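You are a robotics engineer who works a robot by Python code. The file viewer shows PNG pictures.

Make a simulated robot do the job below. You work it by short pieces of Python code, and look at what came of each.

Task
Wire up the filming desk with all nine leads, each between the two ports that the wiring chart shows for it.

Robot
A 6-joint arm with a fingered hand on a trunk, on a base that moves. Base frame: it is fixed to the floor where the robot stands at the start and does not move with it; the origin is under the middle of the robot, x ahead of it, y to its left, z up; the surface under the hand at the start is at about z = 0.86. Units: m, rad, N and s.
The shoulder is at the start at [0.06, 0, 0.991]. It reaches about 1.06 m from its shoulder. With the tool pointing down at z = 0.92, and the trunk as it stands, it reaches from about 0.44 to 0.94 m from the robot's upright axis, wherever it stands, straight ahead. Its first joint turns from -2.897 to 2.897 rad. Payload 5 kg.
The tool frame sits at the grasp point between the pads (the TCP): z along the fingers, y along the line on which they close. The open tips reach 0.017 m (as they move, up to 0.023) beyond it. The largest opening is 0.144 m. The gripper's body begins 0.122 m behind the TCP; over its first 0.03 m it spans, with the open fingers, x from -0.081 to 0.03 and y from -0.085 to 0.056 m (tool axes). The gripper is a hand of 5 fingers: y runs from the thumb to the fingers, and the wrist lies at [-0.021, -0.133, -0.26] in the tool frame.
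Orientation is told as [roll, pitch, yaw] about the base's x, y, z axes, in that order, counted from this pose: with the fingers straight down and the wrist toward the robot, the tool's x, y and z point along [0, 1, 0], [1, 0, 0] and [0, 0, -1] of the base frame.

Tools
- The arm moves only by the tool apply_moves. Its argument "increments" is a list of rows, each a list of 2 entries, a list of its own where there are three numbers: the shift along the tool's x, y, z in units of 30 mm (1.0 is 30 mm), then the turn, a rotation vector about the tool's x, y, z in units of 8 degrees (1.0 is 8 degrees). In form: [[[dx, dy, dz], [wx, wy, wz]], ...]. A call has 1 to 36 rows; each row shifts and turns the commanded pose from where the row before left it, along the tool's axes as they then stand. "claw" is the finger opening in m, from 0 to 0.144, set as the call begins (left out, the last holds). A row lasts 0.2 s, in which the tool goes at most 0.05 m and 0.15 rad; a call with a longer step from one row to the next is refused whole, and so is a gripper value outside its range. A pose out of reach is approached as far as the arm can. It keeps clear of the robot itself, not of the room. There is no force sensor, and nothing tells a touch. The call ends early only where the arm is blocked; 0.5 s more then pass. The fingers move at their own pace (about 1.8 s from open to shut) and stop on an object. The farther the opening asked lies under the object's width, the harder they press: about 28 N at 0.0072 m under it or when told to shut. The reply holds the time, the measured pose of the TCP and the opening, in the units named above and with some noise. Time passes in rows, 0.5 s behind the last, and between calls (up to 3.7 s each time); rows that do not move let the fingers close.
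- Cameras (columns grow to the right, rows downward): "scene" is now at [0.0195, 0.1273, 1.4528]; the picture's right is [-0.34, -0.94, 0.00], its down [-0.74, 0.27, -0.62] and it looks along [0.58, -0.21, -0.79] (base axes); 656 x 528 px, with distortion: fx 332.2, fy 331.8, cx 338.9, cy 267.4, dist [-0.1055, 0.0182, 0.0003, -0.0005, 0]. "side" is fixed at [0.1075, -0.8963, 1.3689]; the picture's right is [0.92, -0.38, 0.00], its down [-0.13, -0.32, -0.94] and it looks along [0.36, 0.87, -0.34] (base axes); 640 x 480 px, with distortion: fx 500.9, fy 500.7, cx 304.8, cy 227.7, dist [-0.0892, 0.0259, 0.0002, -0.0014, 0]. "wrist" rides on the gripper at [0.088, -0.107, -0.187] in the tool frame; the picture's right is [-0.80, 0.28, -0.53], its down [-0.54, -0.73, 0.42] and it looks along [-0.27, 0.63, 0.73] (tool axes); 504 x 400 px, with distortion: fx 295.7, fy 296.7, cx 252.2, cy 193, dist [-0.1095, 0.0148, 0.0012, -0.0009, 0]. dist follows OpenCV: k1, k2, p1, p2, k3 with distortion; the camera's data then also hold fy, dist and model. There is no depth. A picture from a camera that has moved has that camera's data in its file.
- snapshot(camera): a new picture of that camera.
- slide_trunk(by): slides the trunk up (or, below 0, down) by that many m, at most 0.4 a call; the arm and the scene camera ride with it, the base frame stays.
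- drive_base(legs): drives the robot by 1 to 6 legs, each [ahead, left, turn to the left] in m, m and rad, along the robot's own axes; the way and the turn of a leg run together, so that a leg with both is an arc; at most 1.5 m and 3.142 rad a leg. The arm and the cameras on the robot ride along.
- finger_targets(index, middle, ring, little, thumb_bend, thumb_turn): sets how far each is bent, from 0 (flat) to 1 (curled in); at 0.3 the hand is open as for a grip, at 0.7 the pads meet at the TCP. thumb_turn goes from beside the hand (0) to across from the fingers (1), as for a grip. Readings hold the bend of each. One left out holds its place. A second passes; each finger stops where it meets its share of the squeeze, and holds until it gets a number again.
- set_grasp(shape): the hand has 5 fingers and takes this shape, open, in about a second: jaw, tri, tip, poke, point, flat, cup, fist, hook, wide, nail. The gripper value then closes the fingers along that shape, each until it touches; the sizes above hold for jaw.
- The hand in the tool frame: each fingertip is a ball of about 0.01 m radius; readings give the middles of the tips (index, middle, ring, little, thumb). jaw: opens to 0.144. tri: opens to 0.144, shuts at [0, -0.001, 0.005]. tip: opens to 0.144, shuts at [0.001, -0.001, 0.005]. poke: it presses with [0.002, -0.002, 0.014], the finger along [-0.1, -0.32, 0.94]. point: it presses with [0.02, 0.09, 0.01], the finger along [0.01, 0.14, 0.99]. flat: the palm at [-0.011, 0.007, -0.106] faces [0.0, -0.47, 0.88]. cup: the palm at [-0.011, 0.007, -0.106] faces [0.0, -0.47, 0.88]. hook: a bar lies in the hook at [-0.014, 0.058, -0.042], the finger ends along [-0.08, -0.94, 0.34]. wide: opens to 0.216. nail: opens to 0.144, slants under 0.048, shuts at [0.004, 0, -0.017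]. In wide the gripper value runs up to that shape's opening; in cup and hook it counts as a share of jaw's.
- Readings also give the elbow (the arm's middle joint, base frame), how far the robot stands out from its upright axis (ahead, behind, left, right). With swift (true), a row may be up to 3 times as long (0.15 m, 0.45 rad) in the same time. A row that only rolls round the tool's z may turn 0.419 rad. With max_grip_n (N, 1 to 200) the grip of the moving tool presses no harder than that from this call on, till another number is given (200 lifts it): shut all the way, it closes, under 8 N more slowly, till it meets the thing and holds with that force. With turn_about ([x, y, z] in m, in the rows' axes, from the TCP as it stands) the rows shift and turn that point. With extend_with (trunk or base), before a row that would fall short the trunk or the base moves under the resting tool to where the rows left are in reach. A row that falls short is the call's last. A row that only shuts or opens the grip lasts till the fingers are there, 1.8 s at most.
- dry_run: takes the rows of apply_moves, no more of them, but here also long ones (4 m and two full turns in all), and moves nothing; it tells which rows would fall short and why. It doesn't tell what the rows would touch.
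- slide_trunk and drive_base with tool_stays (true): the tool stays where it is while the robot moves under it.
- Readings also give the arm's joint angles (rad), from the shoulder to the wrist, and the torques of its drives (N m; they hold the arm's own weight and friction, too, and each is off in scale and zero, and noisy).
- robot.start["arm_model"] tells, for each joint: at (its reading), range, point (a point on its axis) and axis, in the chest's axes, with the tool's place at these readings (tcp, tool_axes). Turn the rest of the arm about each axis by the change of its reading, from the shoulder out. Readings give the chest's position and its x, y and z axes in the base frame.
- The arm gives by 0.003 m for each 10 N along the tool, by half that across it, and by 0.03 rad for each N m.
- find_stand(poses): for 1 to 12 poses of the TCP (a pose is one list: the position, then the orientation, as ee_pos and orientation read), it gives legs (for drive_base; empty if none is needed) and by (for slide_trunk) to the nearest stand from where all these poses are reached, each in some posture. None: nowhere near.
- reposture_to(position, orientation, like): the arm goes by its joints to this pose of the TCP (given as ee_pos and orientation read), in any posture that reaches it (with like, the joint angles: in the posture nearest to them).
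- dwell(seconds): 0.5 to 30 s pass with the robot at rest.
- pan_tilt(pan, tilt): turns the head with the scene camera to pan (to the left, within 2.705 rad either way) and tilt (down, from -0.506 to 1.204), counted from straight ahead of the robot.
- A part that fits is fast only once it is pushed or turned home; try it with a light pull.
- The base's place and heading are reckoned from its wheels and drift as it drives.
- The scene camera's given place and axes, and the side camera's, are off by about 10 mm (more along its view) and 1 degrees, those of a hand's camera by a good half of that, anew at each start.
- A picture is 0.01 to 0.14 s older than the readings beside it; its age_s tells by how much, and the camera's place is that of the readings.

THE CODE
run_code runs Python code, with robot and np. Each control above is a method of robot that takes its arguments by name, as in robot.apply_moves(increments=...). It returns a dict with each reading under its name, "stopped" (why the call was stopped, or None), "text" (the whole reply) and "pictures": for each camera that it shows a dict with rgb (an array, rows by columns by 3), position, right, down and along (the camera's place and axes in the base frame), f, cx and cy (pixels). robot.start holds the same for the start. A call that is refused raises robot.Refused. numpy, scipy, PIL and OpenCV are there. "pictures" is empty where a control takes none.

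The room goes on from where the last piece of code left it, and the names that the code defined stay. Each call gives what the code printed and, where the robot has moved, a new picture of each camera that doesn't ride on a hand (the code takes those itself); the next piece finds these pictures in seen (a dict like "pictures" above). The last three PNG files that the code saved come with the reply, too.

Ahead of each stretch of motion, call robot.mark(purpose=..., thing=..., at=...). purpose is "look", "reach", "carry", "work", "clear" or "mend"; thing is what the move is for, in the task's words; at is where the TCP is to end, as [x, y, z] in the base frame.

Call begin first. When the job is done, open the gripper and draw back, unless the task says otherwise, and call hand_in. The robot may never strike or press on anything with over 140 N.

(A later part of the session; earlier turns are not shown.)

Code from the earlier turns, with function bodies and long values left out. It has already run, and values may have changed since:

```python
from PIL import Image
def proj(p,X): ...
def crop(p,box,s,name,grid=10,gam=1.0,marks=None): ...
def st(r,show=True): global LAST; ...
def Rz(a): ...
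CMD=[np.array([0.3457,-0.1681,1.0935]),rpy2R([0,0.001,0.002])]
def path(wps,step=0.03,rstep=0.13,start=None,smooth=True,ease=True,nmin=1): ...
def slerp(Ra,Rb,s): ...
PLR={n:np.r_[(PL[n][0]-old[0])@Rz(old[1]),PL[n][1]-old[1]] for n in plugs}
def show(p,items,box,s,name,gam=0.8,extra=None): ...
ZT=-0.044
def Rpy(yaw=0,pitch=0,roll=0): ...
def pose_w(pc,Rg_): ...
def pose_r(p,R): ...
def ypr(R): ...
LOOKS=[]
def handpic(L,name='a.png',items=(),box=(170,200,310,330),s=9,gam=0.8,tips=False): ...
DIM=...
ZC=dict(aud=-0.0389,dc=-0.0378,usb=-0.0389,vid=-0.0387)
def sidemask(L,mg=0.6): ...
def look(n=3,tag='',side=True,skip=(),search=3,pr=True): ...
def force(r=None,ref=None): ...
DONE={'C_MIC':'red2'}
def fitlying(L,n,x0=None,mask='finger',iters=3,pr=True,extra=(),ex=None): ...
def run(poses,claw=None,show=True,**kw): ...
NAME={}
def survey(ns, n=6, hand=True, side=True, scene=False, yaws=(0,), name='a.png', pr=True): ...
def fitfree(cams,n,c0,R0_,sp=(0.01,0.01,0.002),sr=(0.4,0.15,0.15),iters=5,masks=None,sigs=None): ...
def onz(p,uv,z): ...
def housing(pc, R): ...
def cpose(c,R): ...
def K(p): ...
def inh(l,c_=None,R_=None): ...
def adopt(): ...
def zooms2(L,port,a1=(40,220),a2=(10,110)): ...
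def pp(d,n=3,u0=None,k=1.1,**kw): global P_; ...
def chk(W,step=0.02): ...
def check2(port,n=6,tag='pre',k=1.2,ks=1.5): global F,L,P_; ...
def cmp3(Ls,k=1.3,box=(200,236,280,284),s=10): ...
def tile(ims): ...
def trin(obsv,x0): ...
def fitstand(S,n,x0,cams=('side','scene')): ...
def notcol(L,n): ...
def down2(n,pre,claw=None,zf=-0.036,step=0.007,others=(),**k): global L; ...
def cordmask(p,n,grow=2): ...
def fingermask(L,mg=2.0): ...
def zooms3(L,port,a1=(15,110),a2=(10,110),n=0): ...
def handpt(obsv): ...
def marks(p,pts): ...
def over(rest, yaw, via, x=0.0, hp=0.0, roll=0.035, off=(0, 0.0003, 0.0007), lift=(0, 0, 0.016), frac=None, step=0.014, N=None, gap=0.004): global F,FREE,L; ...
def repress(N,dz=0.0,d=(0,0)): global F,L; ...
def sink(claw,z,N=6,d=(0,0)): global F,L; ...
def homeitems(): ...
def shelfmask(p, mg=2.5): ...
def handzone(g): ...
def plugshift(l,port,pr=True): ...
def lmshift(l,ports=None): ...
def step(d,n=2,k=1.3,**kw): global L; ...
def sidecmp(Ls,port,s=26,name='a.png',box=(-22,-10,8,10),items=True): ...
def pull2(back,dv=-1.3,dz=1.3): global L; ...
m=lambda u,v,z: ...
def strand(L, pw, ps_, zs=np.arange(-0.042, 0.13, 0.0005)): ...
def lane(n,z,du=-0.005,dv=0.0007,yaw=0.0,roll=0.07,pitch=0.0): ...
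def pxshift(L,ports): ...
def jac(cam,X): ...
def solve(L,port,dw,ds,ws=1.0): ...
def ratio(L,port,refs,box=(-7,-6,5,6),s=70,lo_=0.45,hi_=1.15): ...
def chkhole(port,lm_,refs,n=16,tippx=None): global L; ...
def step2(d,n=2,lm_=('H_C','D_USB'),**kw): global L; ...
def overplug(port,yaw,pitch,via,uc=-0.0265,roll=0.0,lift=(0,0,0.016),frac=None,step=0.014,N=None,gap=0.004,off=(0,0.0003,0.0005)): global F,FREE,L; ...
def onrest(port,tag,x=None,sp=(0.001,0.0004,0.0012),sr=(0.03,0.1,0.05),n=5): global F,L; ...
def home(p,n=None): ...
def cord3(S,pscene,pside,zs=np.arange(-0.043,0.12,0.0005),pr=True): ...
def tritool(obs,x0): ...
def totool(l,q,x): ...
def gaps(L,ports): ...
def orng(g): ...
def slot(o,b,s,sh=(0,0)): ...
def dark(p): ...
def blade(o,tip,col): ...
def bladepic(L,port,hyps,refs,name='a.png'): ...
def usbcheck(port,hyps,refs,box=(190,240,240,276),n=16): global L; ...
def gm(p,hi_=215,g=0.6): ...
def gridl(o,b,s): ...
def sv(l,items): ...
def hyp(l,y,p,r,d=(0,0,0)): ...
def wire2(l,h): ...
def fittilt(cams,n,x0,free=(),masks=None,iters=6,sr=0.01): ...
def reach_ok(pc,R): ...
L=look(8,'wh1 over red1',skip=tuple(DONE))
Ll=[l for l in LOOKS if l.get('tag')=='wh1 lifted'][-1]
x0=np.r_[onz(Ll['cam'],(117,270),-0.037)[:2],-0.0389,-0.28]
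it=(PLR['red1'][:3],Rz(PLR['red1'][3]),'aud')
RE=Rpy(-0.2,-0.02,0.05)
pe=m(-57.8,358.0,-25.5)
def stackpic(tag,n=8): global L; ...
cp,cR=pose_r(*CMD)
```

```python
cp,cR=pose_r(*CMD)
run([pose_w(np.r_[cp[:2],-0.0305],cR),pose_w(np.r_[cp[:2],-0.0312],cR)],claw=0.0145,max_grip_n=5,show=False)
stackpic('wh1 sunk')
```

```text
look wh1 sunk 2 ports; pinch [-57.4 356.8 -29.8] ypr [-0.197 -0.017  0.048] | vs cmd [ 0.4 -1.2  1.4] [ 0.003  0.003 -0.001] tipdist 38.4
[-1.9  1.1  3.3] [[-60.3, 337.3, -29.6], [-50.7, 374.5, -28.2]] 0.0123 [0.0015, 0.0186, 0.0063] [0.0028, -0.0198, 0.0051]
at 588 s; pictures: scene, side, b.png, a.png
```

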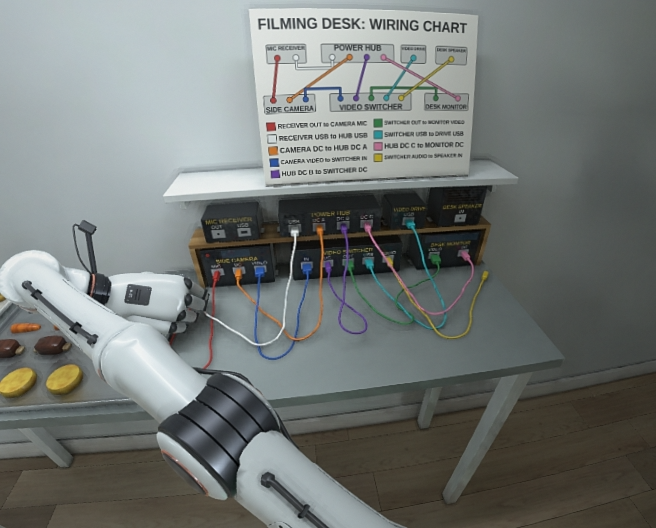

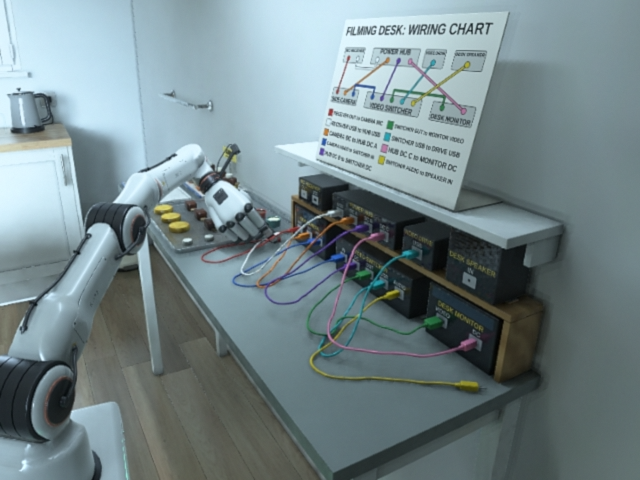

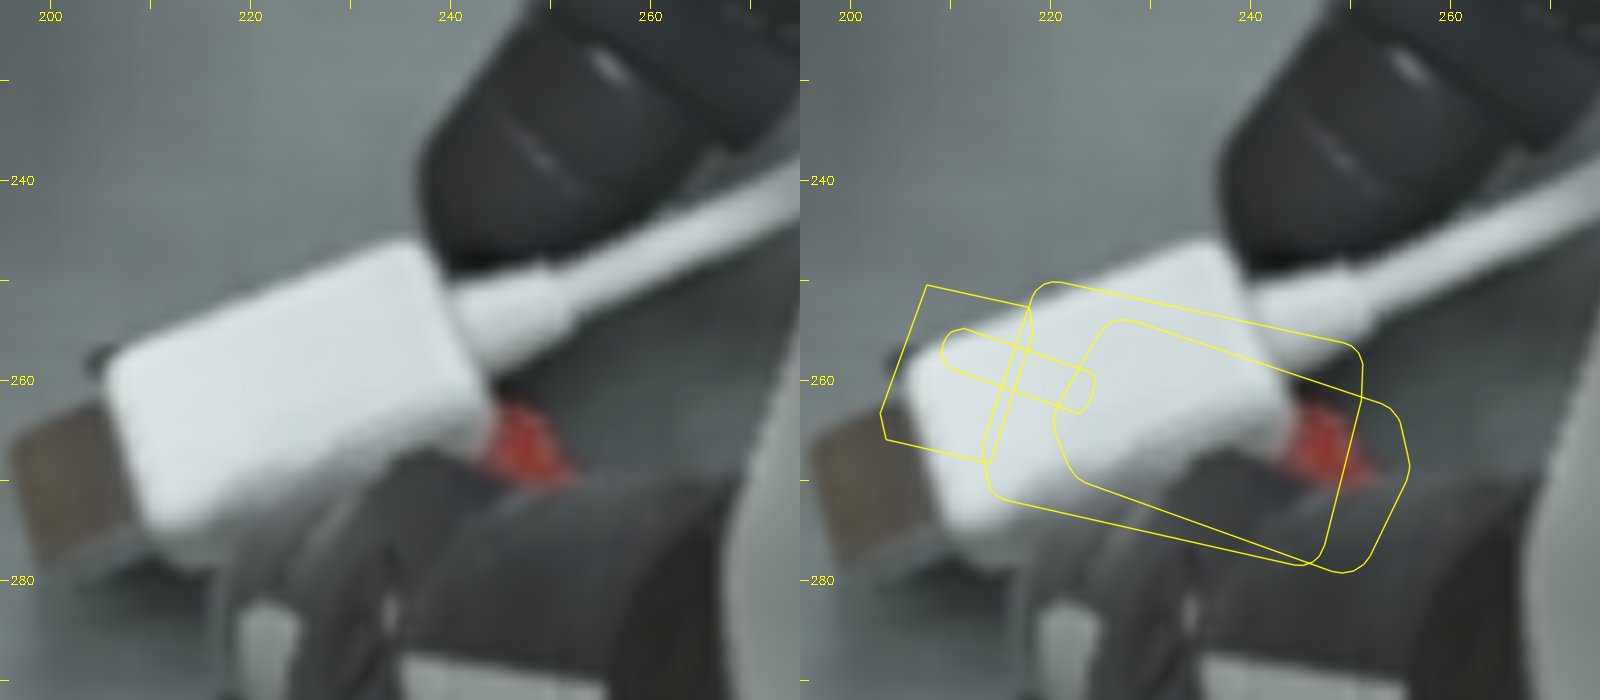

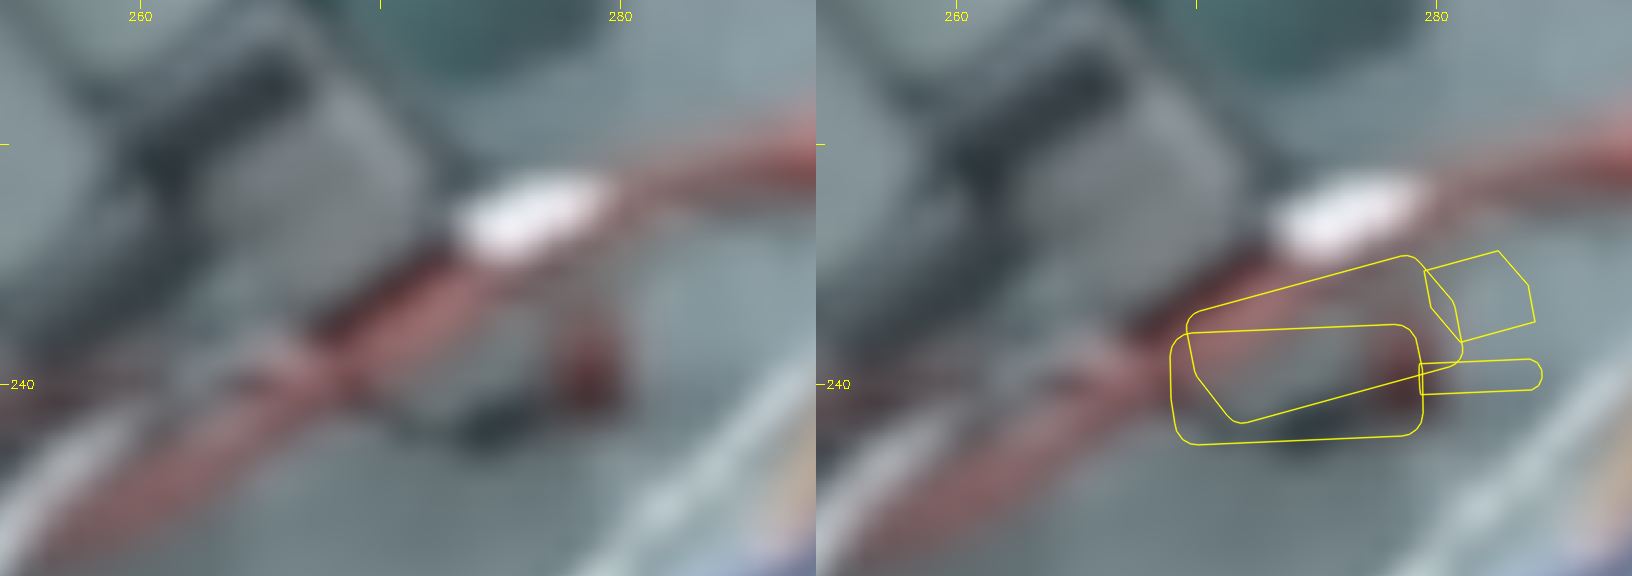

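```python
L=look(16,'wh1 swung',skip=tuple(DONE))
c0_=onz(L['cam'],(225,261),-0.026);c0_[2]=-0.0294;print(c0_)
for y0 in(0.35,0.5):
    c2,R2=fitfree([L['cam']],'wh1',c0_,Rpy(y0,0,0),sp=(0.01,0.01,0.001),sr=(0.3,0.15,0.1),masks=[fingermask(L,1.0)],iters=6)
print('tips in plug frame',(((L['tips']-c2)@R2)*1000).round(1).tolist())
handpic(L,'a.png',items=[(c2,R2,'usb')],box=(120,150,340,350),s=6.5,gam=0.8,tips=True)
Image.fromarray(np.hstack([show(L['cam'],y,(185,222,275,292),9,None,0.9) for y in([],[(c2,R2,'usb')])])).save('b.png')
print('red pin tip',(onz(L['cam'],(203.5,257.5),-0.0389)*1000).round(1),'red rear',(onz(L['cam'],(249,265),-0.035)*1000).round(1))
S=survey((),scene=True)
Image.fromarray(np.vstack([crop(S['scene'],(170,260,330,370),9,None,gam=0.8)[:,:1440],crop(S['side'],(200,200,360,290),9,None,gam=0.8)])).save('c.png')
```

```text
look wh1 swung 2 ports; pinch [-57.4 356.8 -29.8] ypr [-0.197 -0.017  0.048] | vs cmd [ 0.4 -1.2  1.4] [ 0.003  0.003 -0.001] tipdist 38.4
[-0.0445  0.3576 -0.0294]
wh1 c [-45.  358.8 -25.2] ypr [ 0.393  0.055 -0.021] sd [0.13 0.23 0.38 0.01 0.01 0.01] cost/n 5.1
wh1 c [-44.2 357.4 -27.6] ypr [ 0.394  0.052 -0.033] sd [0.14 0.26 0.42 0.01 0.01 0.01] cost/n 4.7
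tips in plug frame [[-22.4, -12.2, -3.6], [0.6, 18.3, -0.0]]
red pin tip [-21.9 345.8 -38.9] red rear [-62.2 356.3 -35. ]
at 588 s; pictures: a.png, b.png, c.png
```

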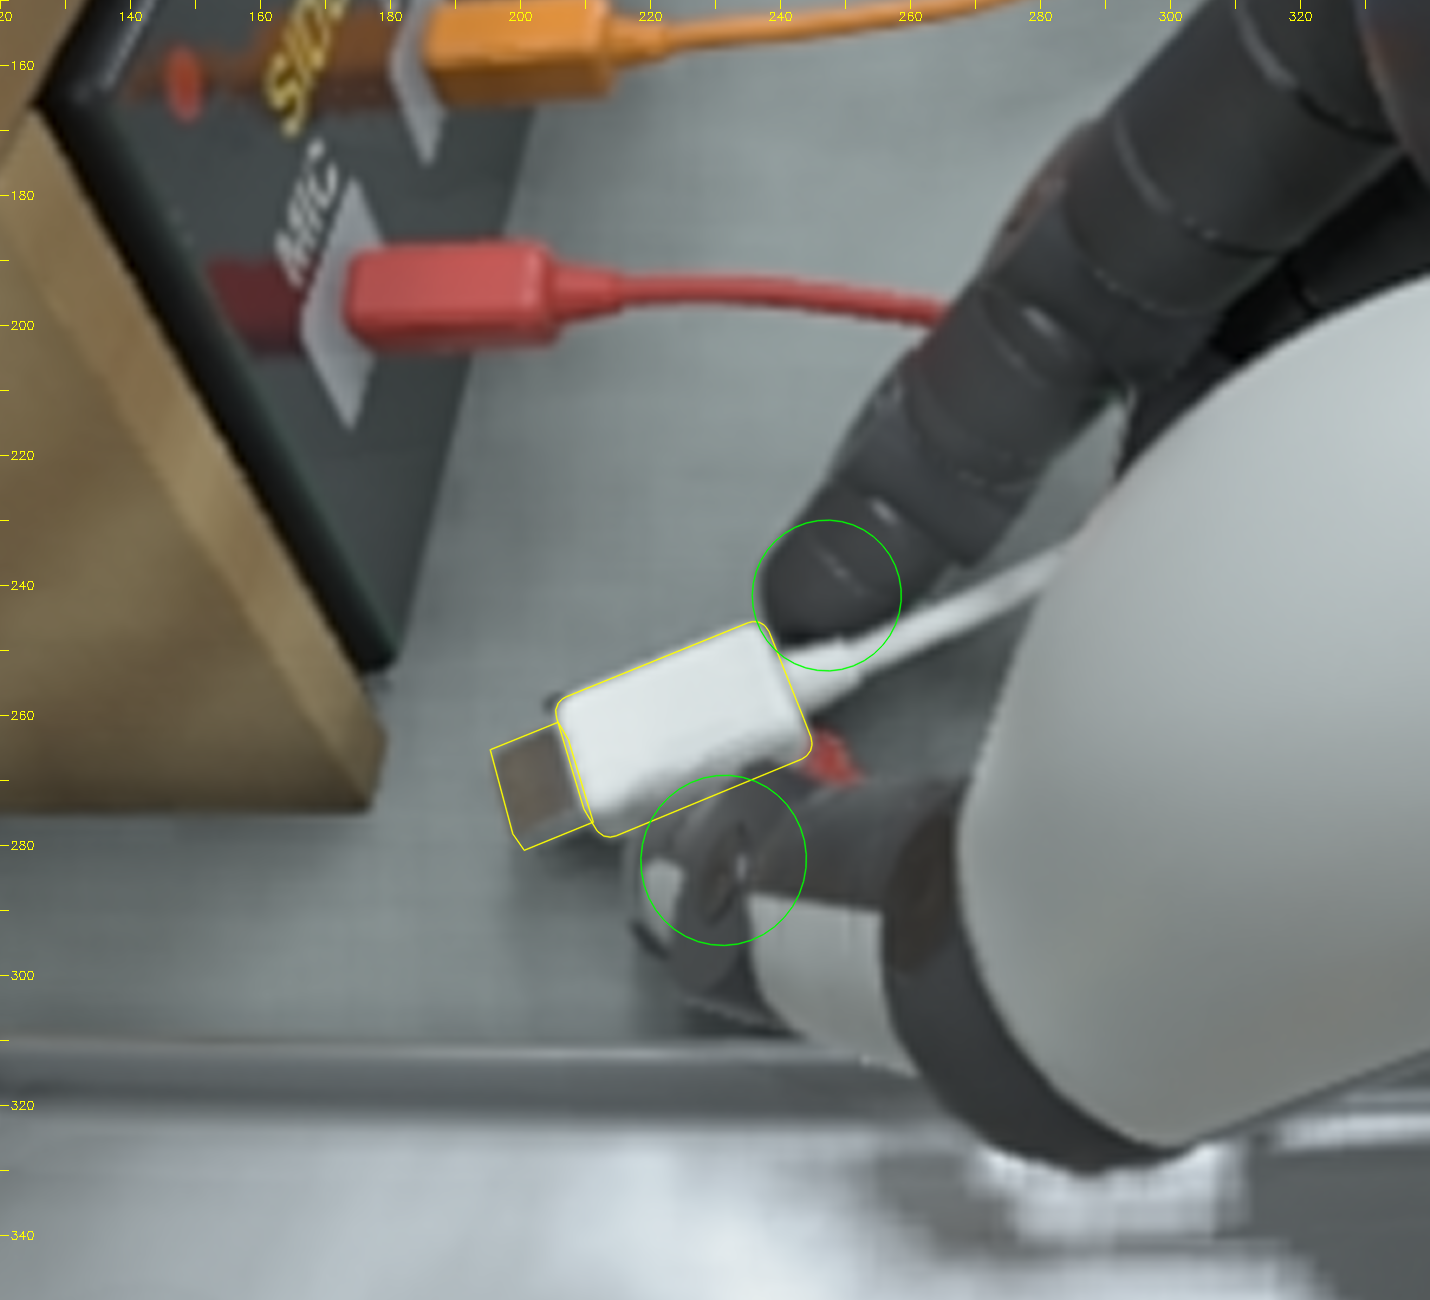

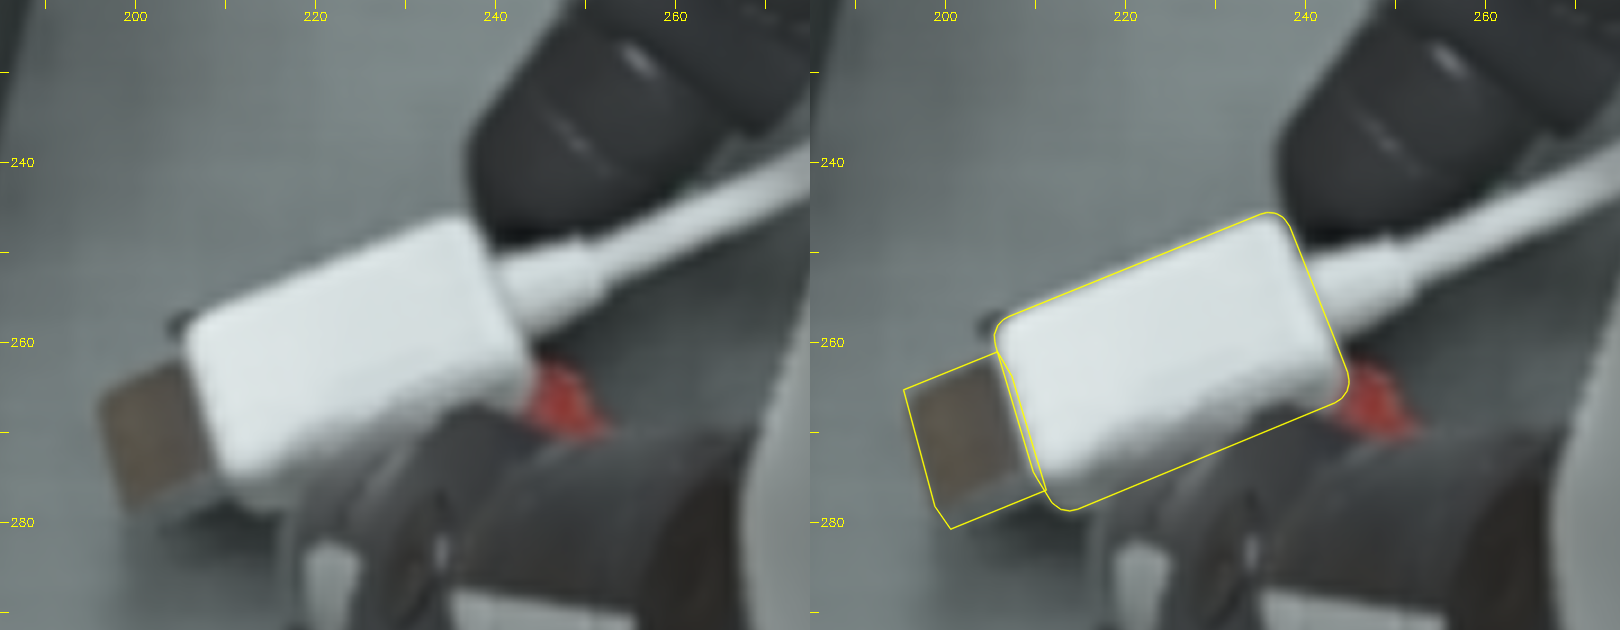

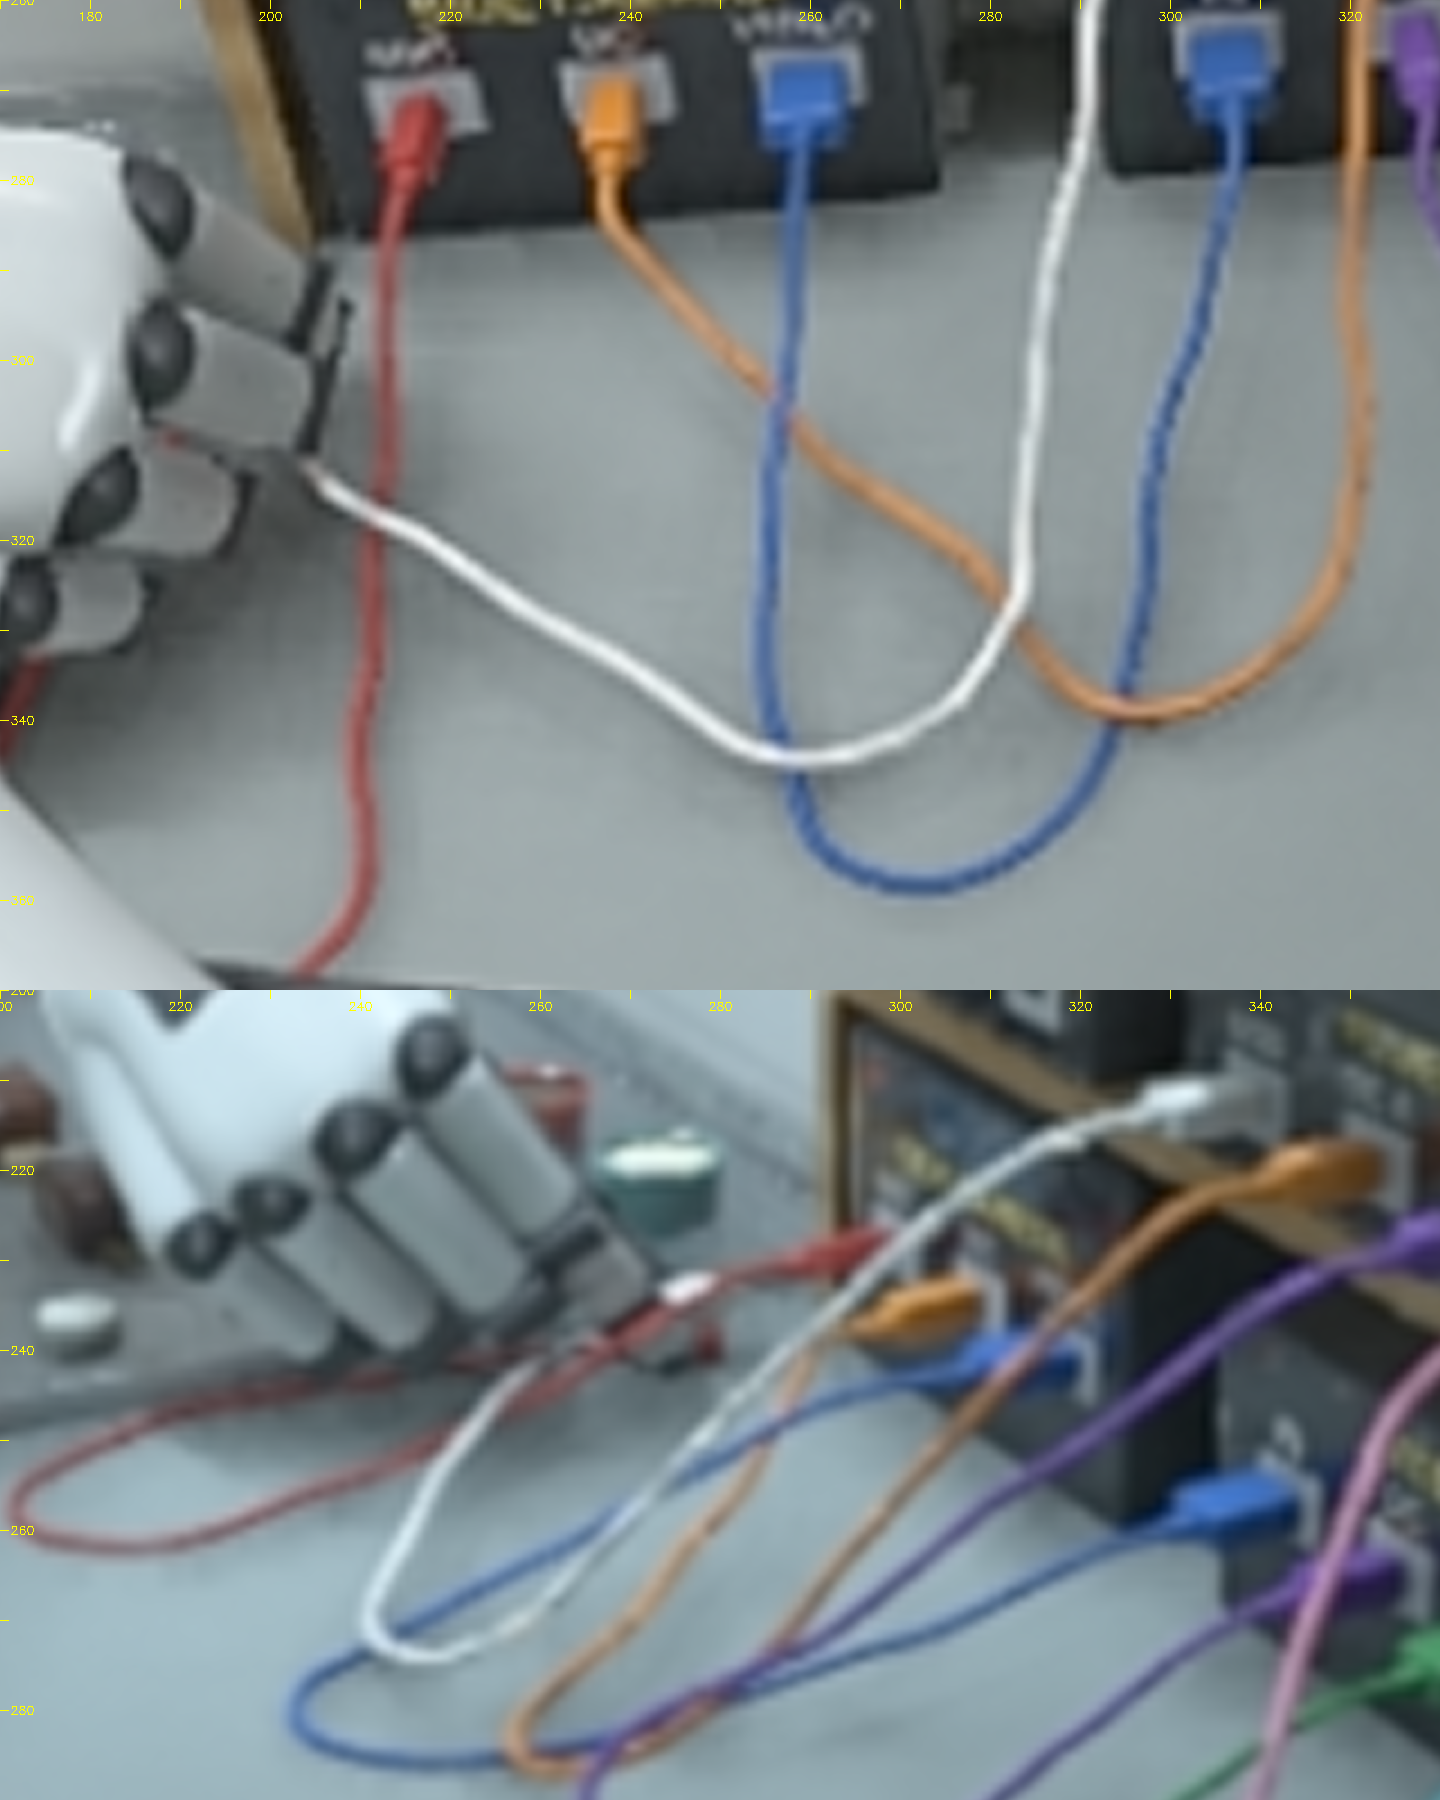

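```python
print([(onz(S['scene'],q,-0.041)*1000).round(0).tolist() for q in[(190,307),(182,320),(173,333),(167,345),(166,355)]])
c2,R2=m(-44.0,357.0,-28.4),Rpy(0.393,0.05,-0.03)
F=dict(c=c2,R=R2,d=np.array(DIM['usb']));adopt()
cp,cR=pose_r(*CMD)
pe,RE=cpose(m(-101,349,-31),Rpy(0.88,0.07,-0.03));print(pe,ypr(RE))
robot.mark(purpose='mend',thing=NAME['wh1']+' (swung in the pinch; set it where it can be gripped squarely)',at=pose_w(pe,RE)[0].tolist())
fs=[pose_w(cp+m(0,0,4),cR),pose_w(cp+m(-3,0,10),slerp(cR,RE,0.05))]
W=[(m(-85,346,-19),slerp(cR,RE,0.5)),(pe+m(-8,-9,8),RE),(pe+m(0,0,4),RE)]
ps=fs+path([pose_w(*w) for w in W],step=0.012,rstep=0.09,start=fs[-1]);print(len(ps),min(housing(*pose_r(*p)) for p in ps))
run(ps,show=False)
L=look(8,'wh1 moved',skip=tuple(DONE));print(force(),(L['tips']*1000).round(1).tolist(),LAST['gripper_width'])
x=inh(L);print((x[0]*1000).round(1),ypr(x[1]))
handpic(L,'a.png',items=[x],box=(80,130,340,370),s=5.5,gam=0.8,tips=True)
crop(L['side'],(170,180,350,300),9,'c.png',grid=10,gam=0.8)
```

```text
[[-71.0, 369.0, -41.0], [-112.0, 378.0, -41.0], [-149.0, 388.0, -41.0], [-182.0, 392.0, -41.0], [-208.0, 387.0, -41.0]]
in hand [13.2  2.8  1.1] [ 0.587  0.091 -0.06 ]
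[-0.1128  0.3425 -0.0322] [ 0.2903 -0.0005  0.0369]
11 49.8
look wh1 moved 2 ports; pinch [-112.4  342.9  -27.8] ypr [ 0.294 -0.003  0.037] | vs cmd [0.5 0.4 0.4] [ 0.004 -0.002  0.001] tipdist 35.6
[-2.2 -2.2  0.8] [[-106.9, 326.4, -27.9], [-116.0, 360.9, -27.7]] 0.0143
[-100.6  349.4  -26.6] [ 0.8838  0.068  -0.0309]
at 591 s; pictures: scene, side, a.png, c.png
```

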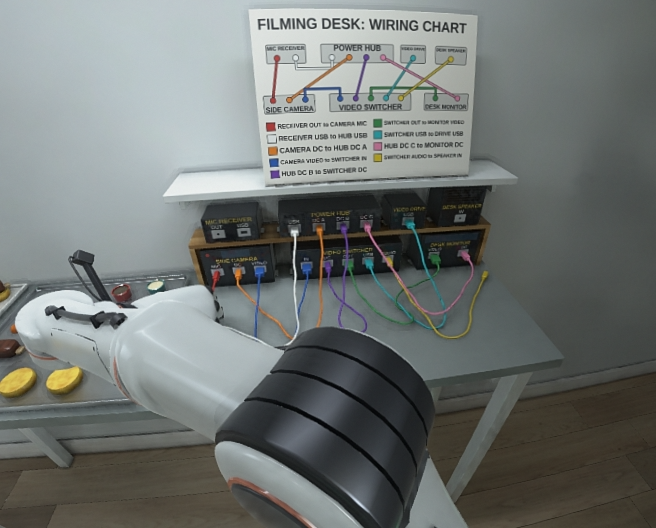

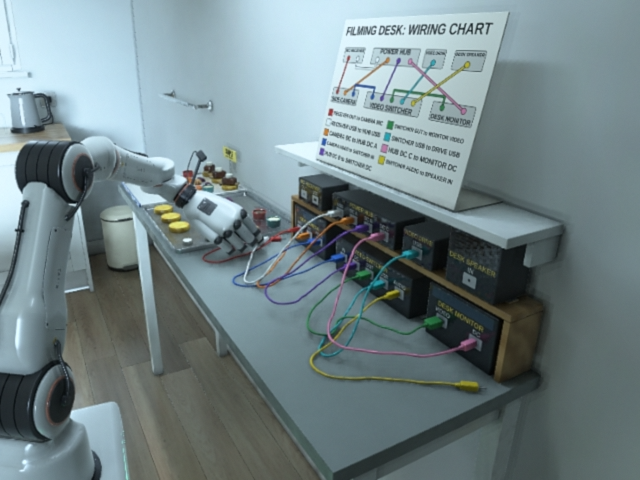

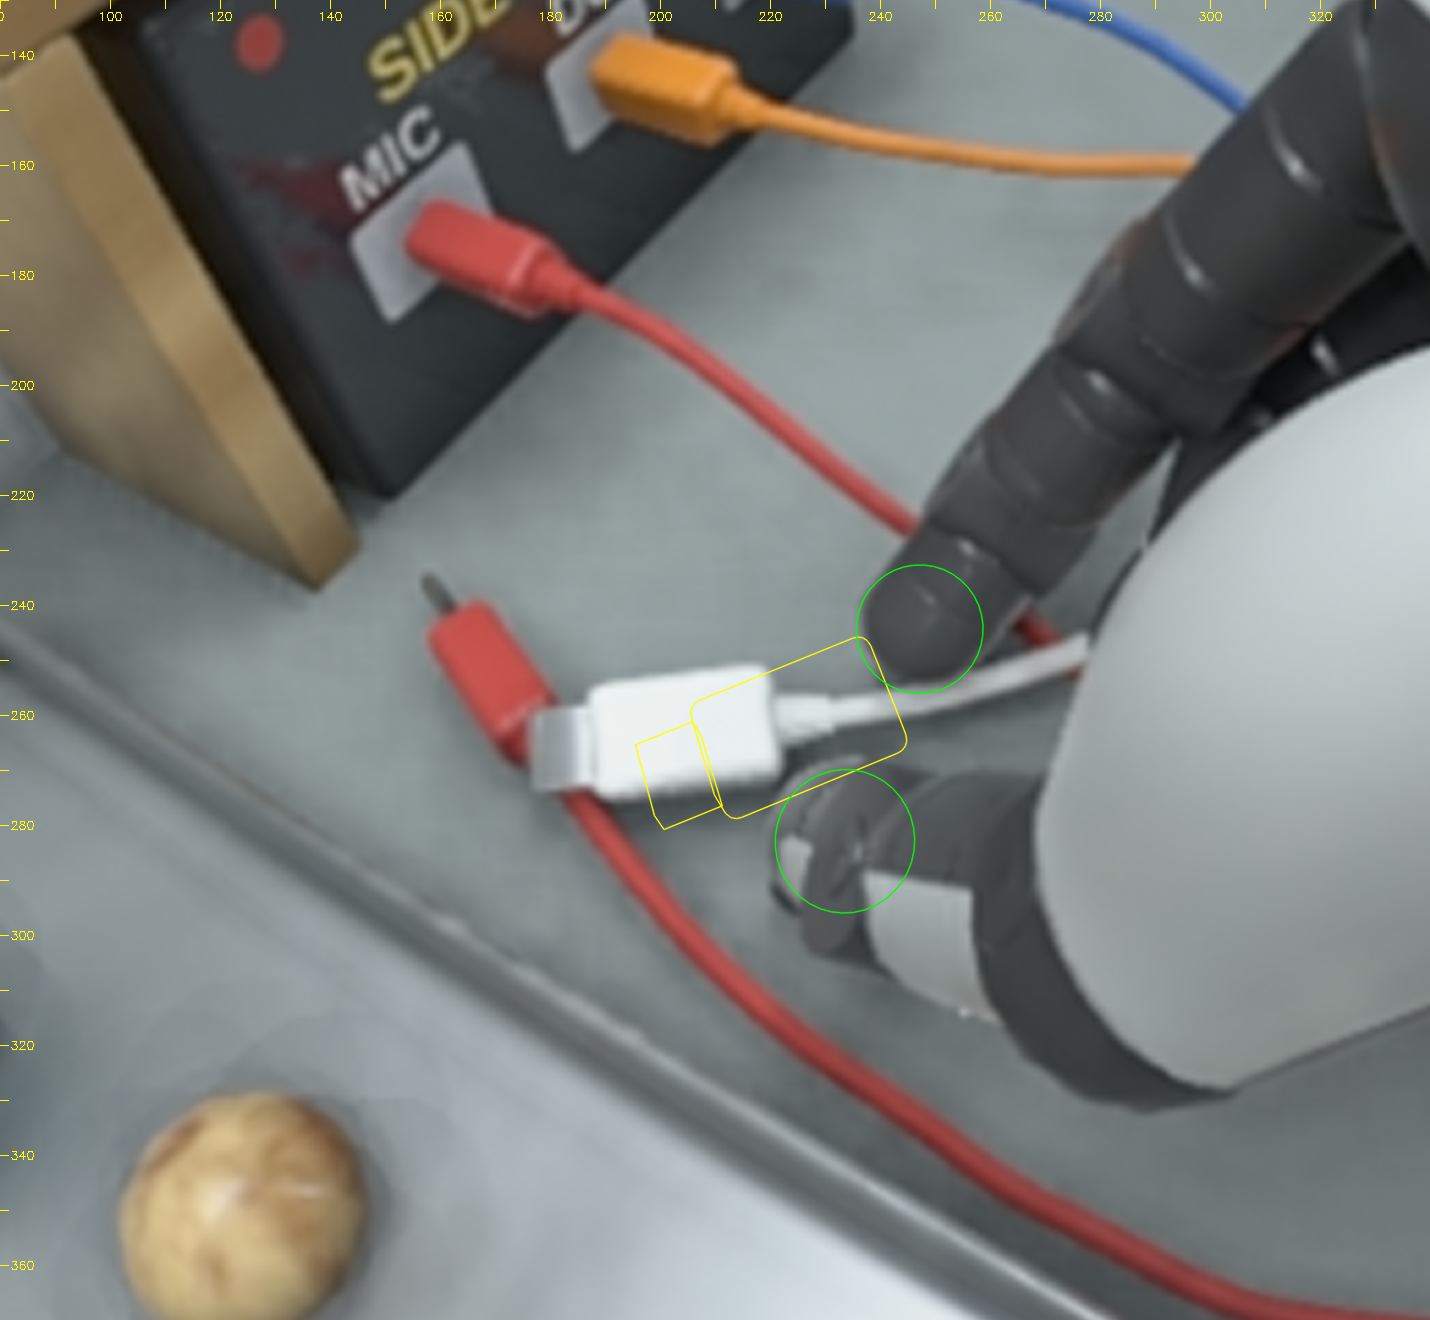

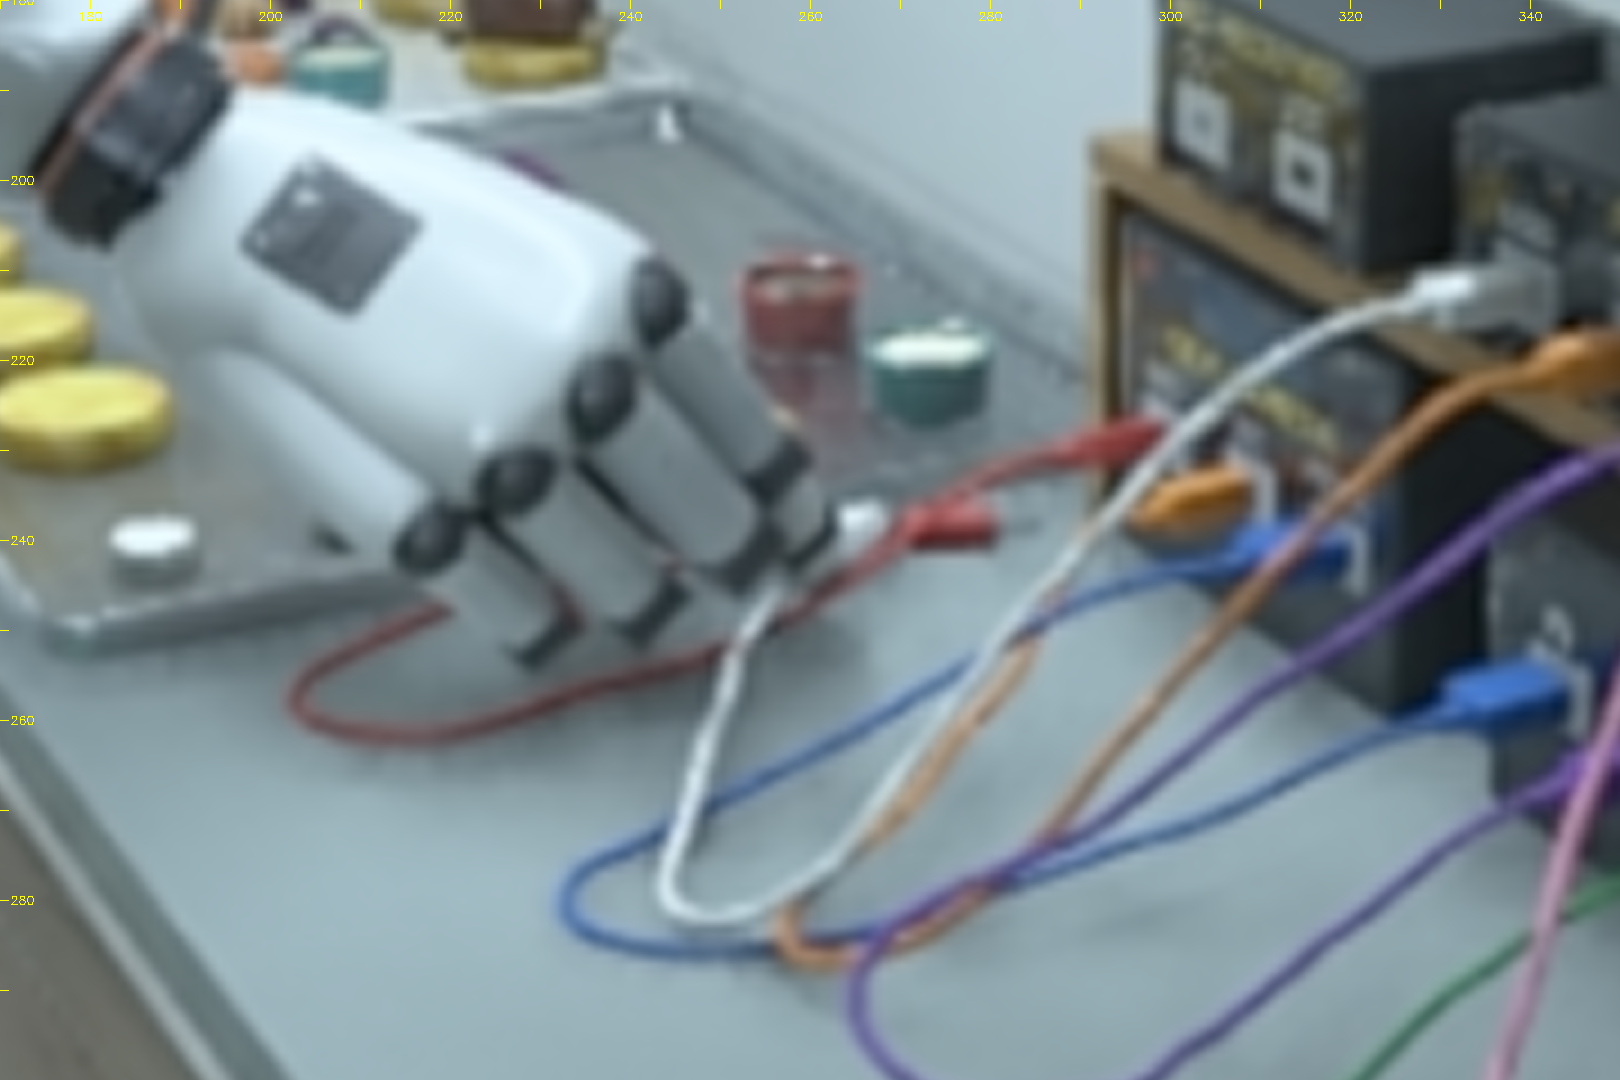

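```python
import inspect
S=survey((),n=12,scene=True);L=S
print((L['pc']*1000).round(1),ypr(L['R']).round(3),(L['tips']*1000).round(1))
print({k:(np.r_[np.array(v[:3])*1000,v[3]]).round(2).tolist() for k,v in PLR.items() if k in('wh1','red1','ye2')})
o1=show(L['cam'],[],(130,200,290,330),8,'a.png',0.8)
b=proj(L['side'],m(-75,355,-38))[0];print(b)
show(L['side'],[],(b[0]-50,b[1]-30,b[0]+40,b[1]+20),16,'b.png',0.7)
b=proj(L['scene'],m(-75,355,-38))[0];print(b)
show(L['scene'],[],(b[0]-50,b[1]-40,b[0]+50,b[1]+50),12,'c.png',0.7)
print(DIM,ZC,ZT)
```

```text
[-112.6  343.1  -27.8] [ 0.294 -0.003  0.037] [[-107.1  326.6  -27.8]
 [-116.2  361.   -27.6]]
{'red1': [-52.6, 355.0, -38.9, -0.38], 'wh1': [-76.1, 267.8, -38.9, 0.0], 'ye2': [-48.25, -345.44, -38.9, -0.75]}
[266.572  241.1786]
[195.4921 306.8386]
{'aud': [0.0277, 0.0122, 0.0102, 0.0136, 0.0035, 0.0035, 0.0078, 0.0039, 0.0025], 'dc': [0.0277, 0.0137, 0.0105, 0.0086, 0.0055, 0.0055, 0.0076, 0.0038, 0.002], 'usb': [0.0278, 0.0171, 0.0087, 0.0088, 0.012, 0.0045, 0.007, 0.0036, 0.002], 'vid': [0.0275, 0.0217, 0.0104, 0.0084, 0.014, 0.004, 0.0072, 0.0039, 0.002]} {'aud': -0.0389, 'dc': -0.0378, 'usb': -0.0389, 'vid': -0.0387} -0.044
at 591 s; pictures: a.png, b.png, c.png
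```

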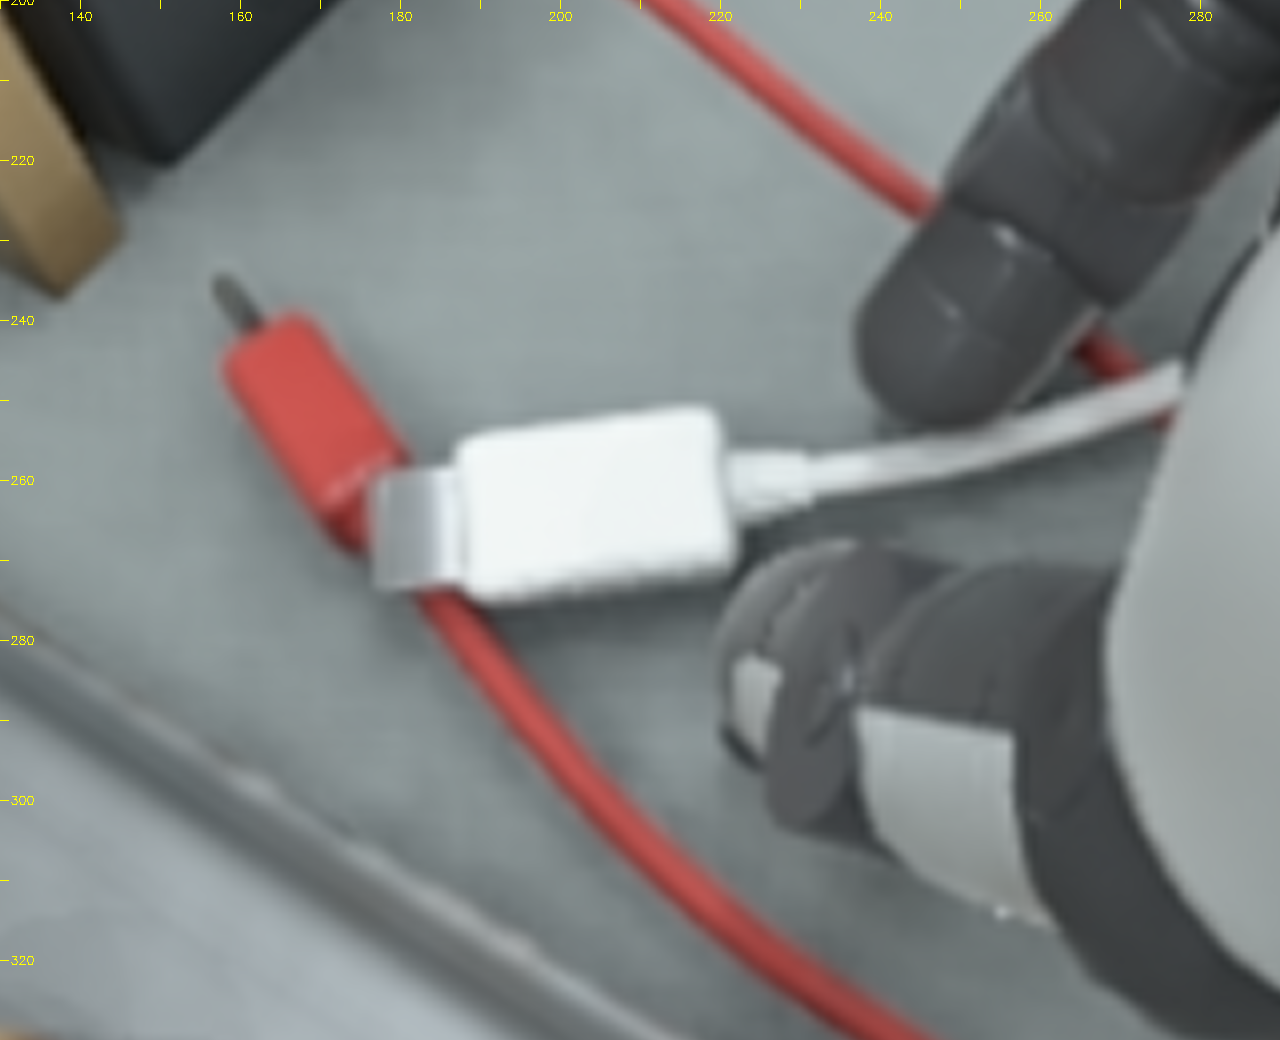

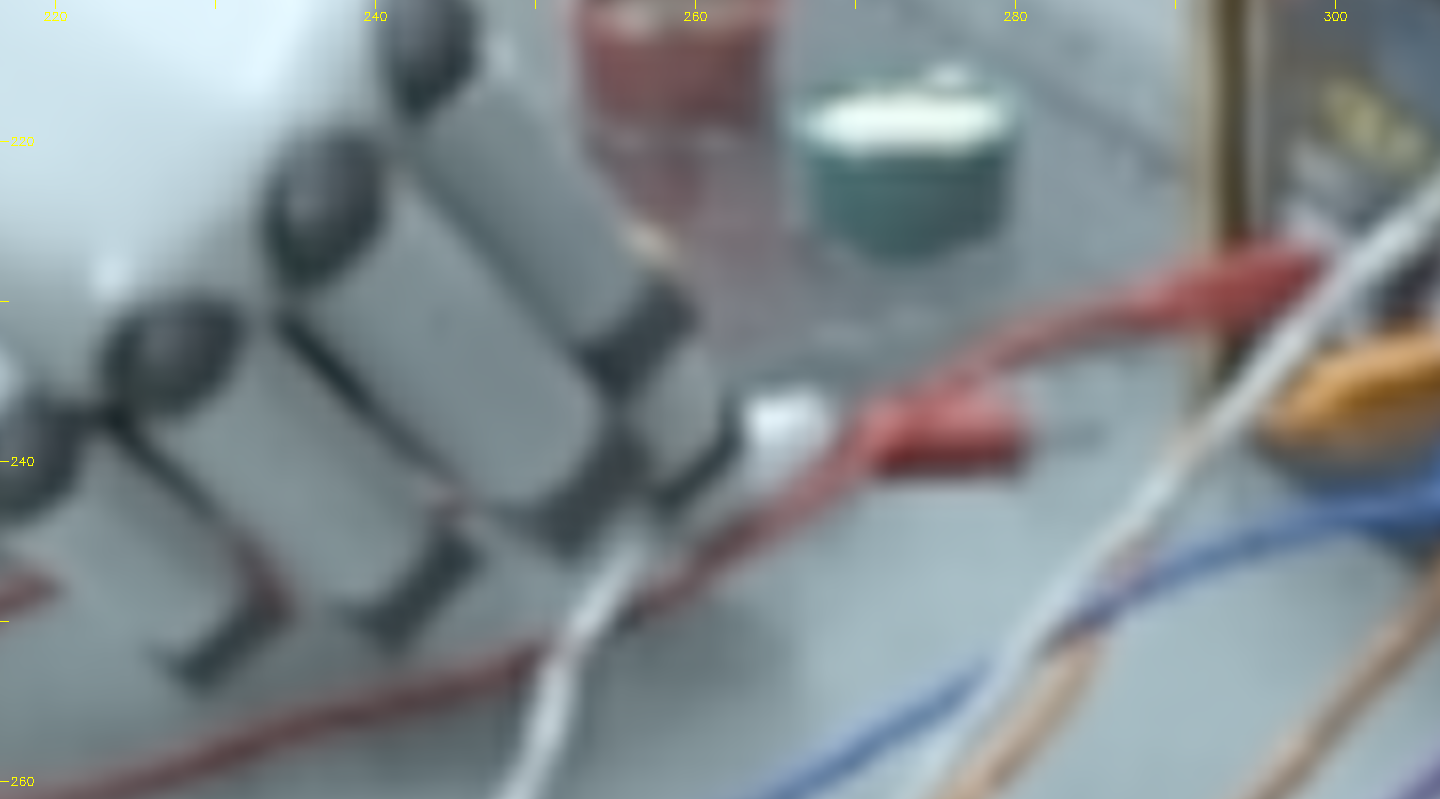

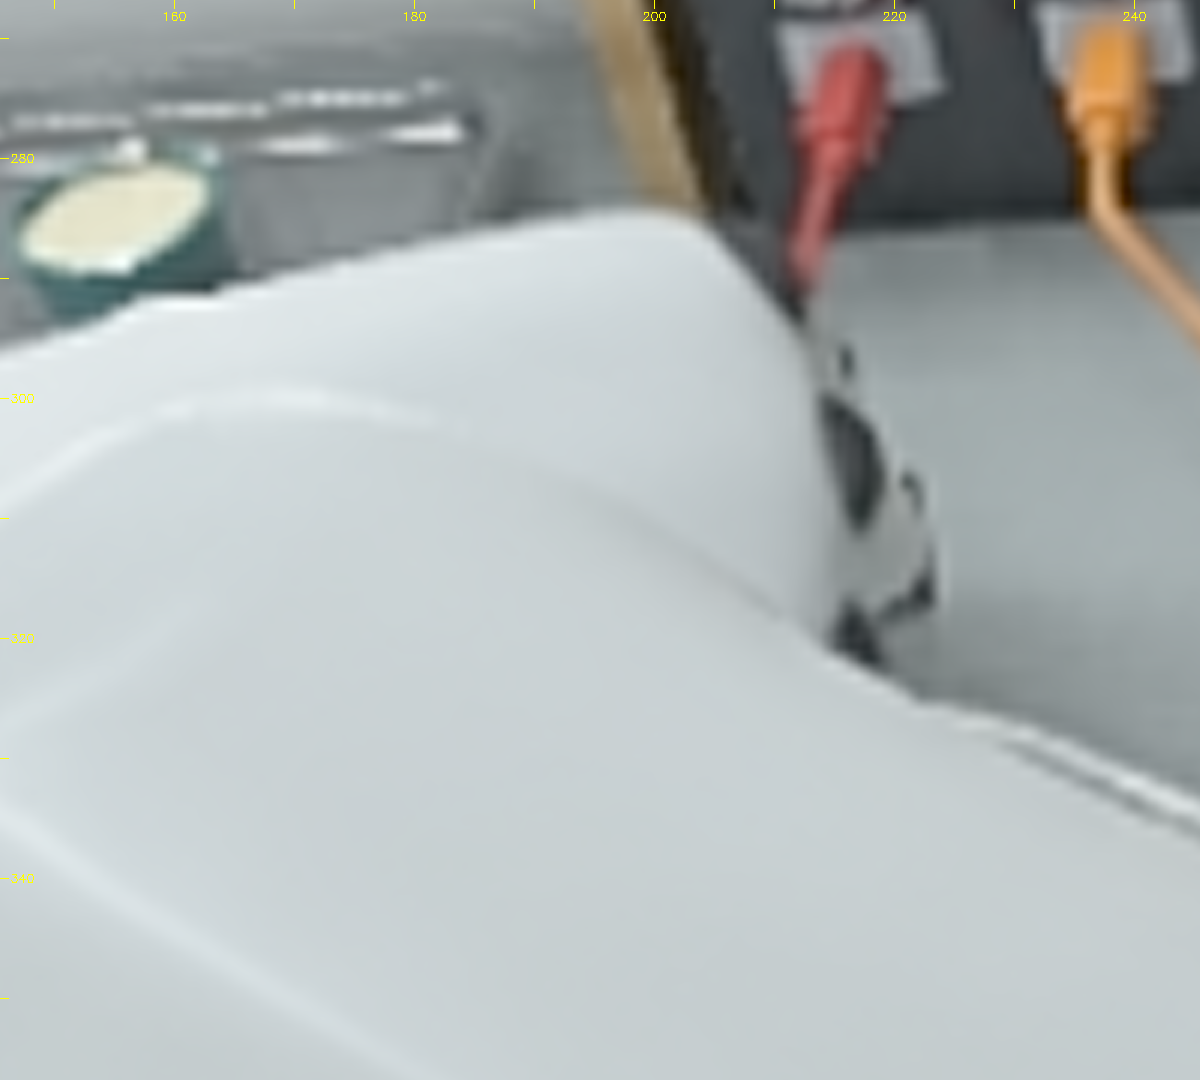

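```python
print(onz(L['cam'],(204,262),-0.030)*1000,onz(L['cam'],(169,250),-0.036)*1000)
PLR['red1']=fitlying(L,'red1',x0=np.r_[onz(L['cam'],(169,252),-0.0389),-0.4],iters=5)
res=[]
for z in(-0.0385,-0.036,-0.033,-0.030):
    c0=onz(L['cam'],(204.5,263.5),z)
    res.append(fitfree([L['cam'],L['side']],'wh1',c0,Rpy(0.5,-0.03,0),sp=(0.01,0.01,0.003),masks=[fingermask(L,1.0),sidemask(L)]))
c,R=res[1]
o=[show(L['cam'],[res[i]+('usb',),(PLR['red1'][:3],Rz(PLR['red1'][3]),'aud')],(150,228,240,285),9,None,0.9) for i in range(4)]
Image.fromarray(np.vstack([np.hstack(o[:2]),np.hstack(o[2:])])).save('a.png')
b=proj(L['side'],m(-75,355,-38))[0]
o=[show(L['side'],[res[i]+('usb',),(PLR['red1'][:3],Rz(PLR['red1'][3]),'aud')],(b[0]-18,b[1]-14,b[0]+22,b[1]+8),20,None,0.8) for i in range(4)]
Image.fromarray(np.vstack([np.hstack(o[:2]),np.hstack(o[2:])])).save('b.png')
```

```text
[-83.522  356.1223 -30.    ] [-44.2215 358.8006 -36.    ]
lying red1 [-53.5 361.9 -38.9] -0.452 moved [-9.97  2.56 -0.05] cost/n 6.3
wh1 c [-83.  355.8 -32.8] ypr [ 0.729 -0.129 -0.355] sd [0.2  0.14 0.32 0.01 0.01 0.01] cost/n 6.7
wh1 c [-83.4 356.3 -31.8] ypr [ 0.677 -0.049 -0.344] sd [0.23 0.14 0.34 0.01 0.02 0.01] cost/n 6.8
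wh1 c [-83.2 356.7 -31.6] ypr [ 0.651 -0.006 -0.342] sd [0.22 0.14 0.34 0.01 0.02 0.01] cost/n 7.0
wh1 c [-83.6 357.3 -30.6] ypr [ 0.622  0.045 -0.338] sd [0.22 0.16 0.35 0.01 0.02 0.01] cost/n 7.2
at 591 s; pictures: a.png, b.png
```

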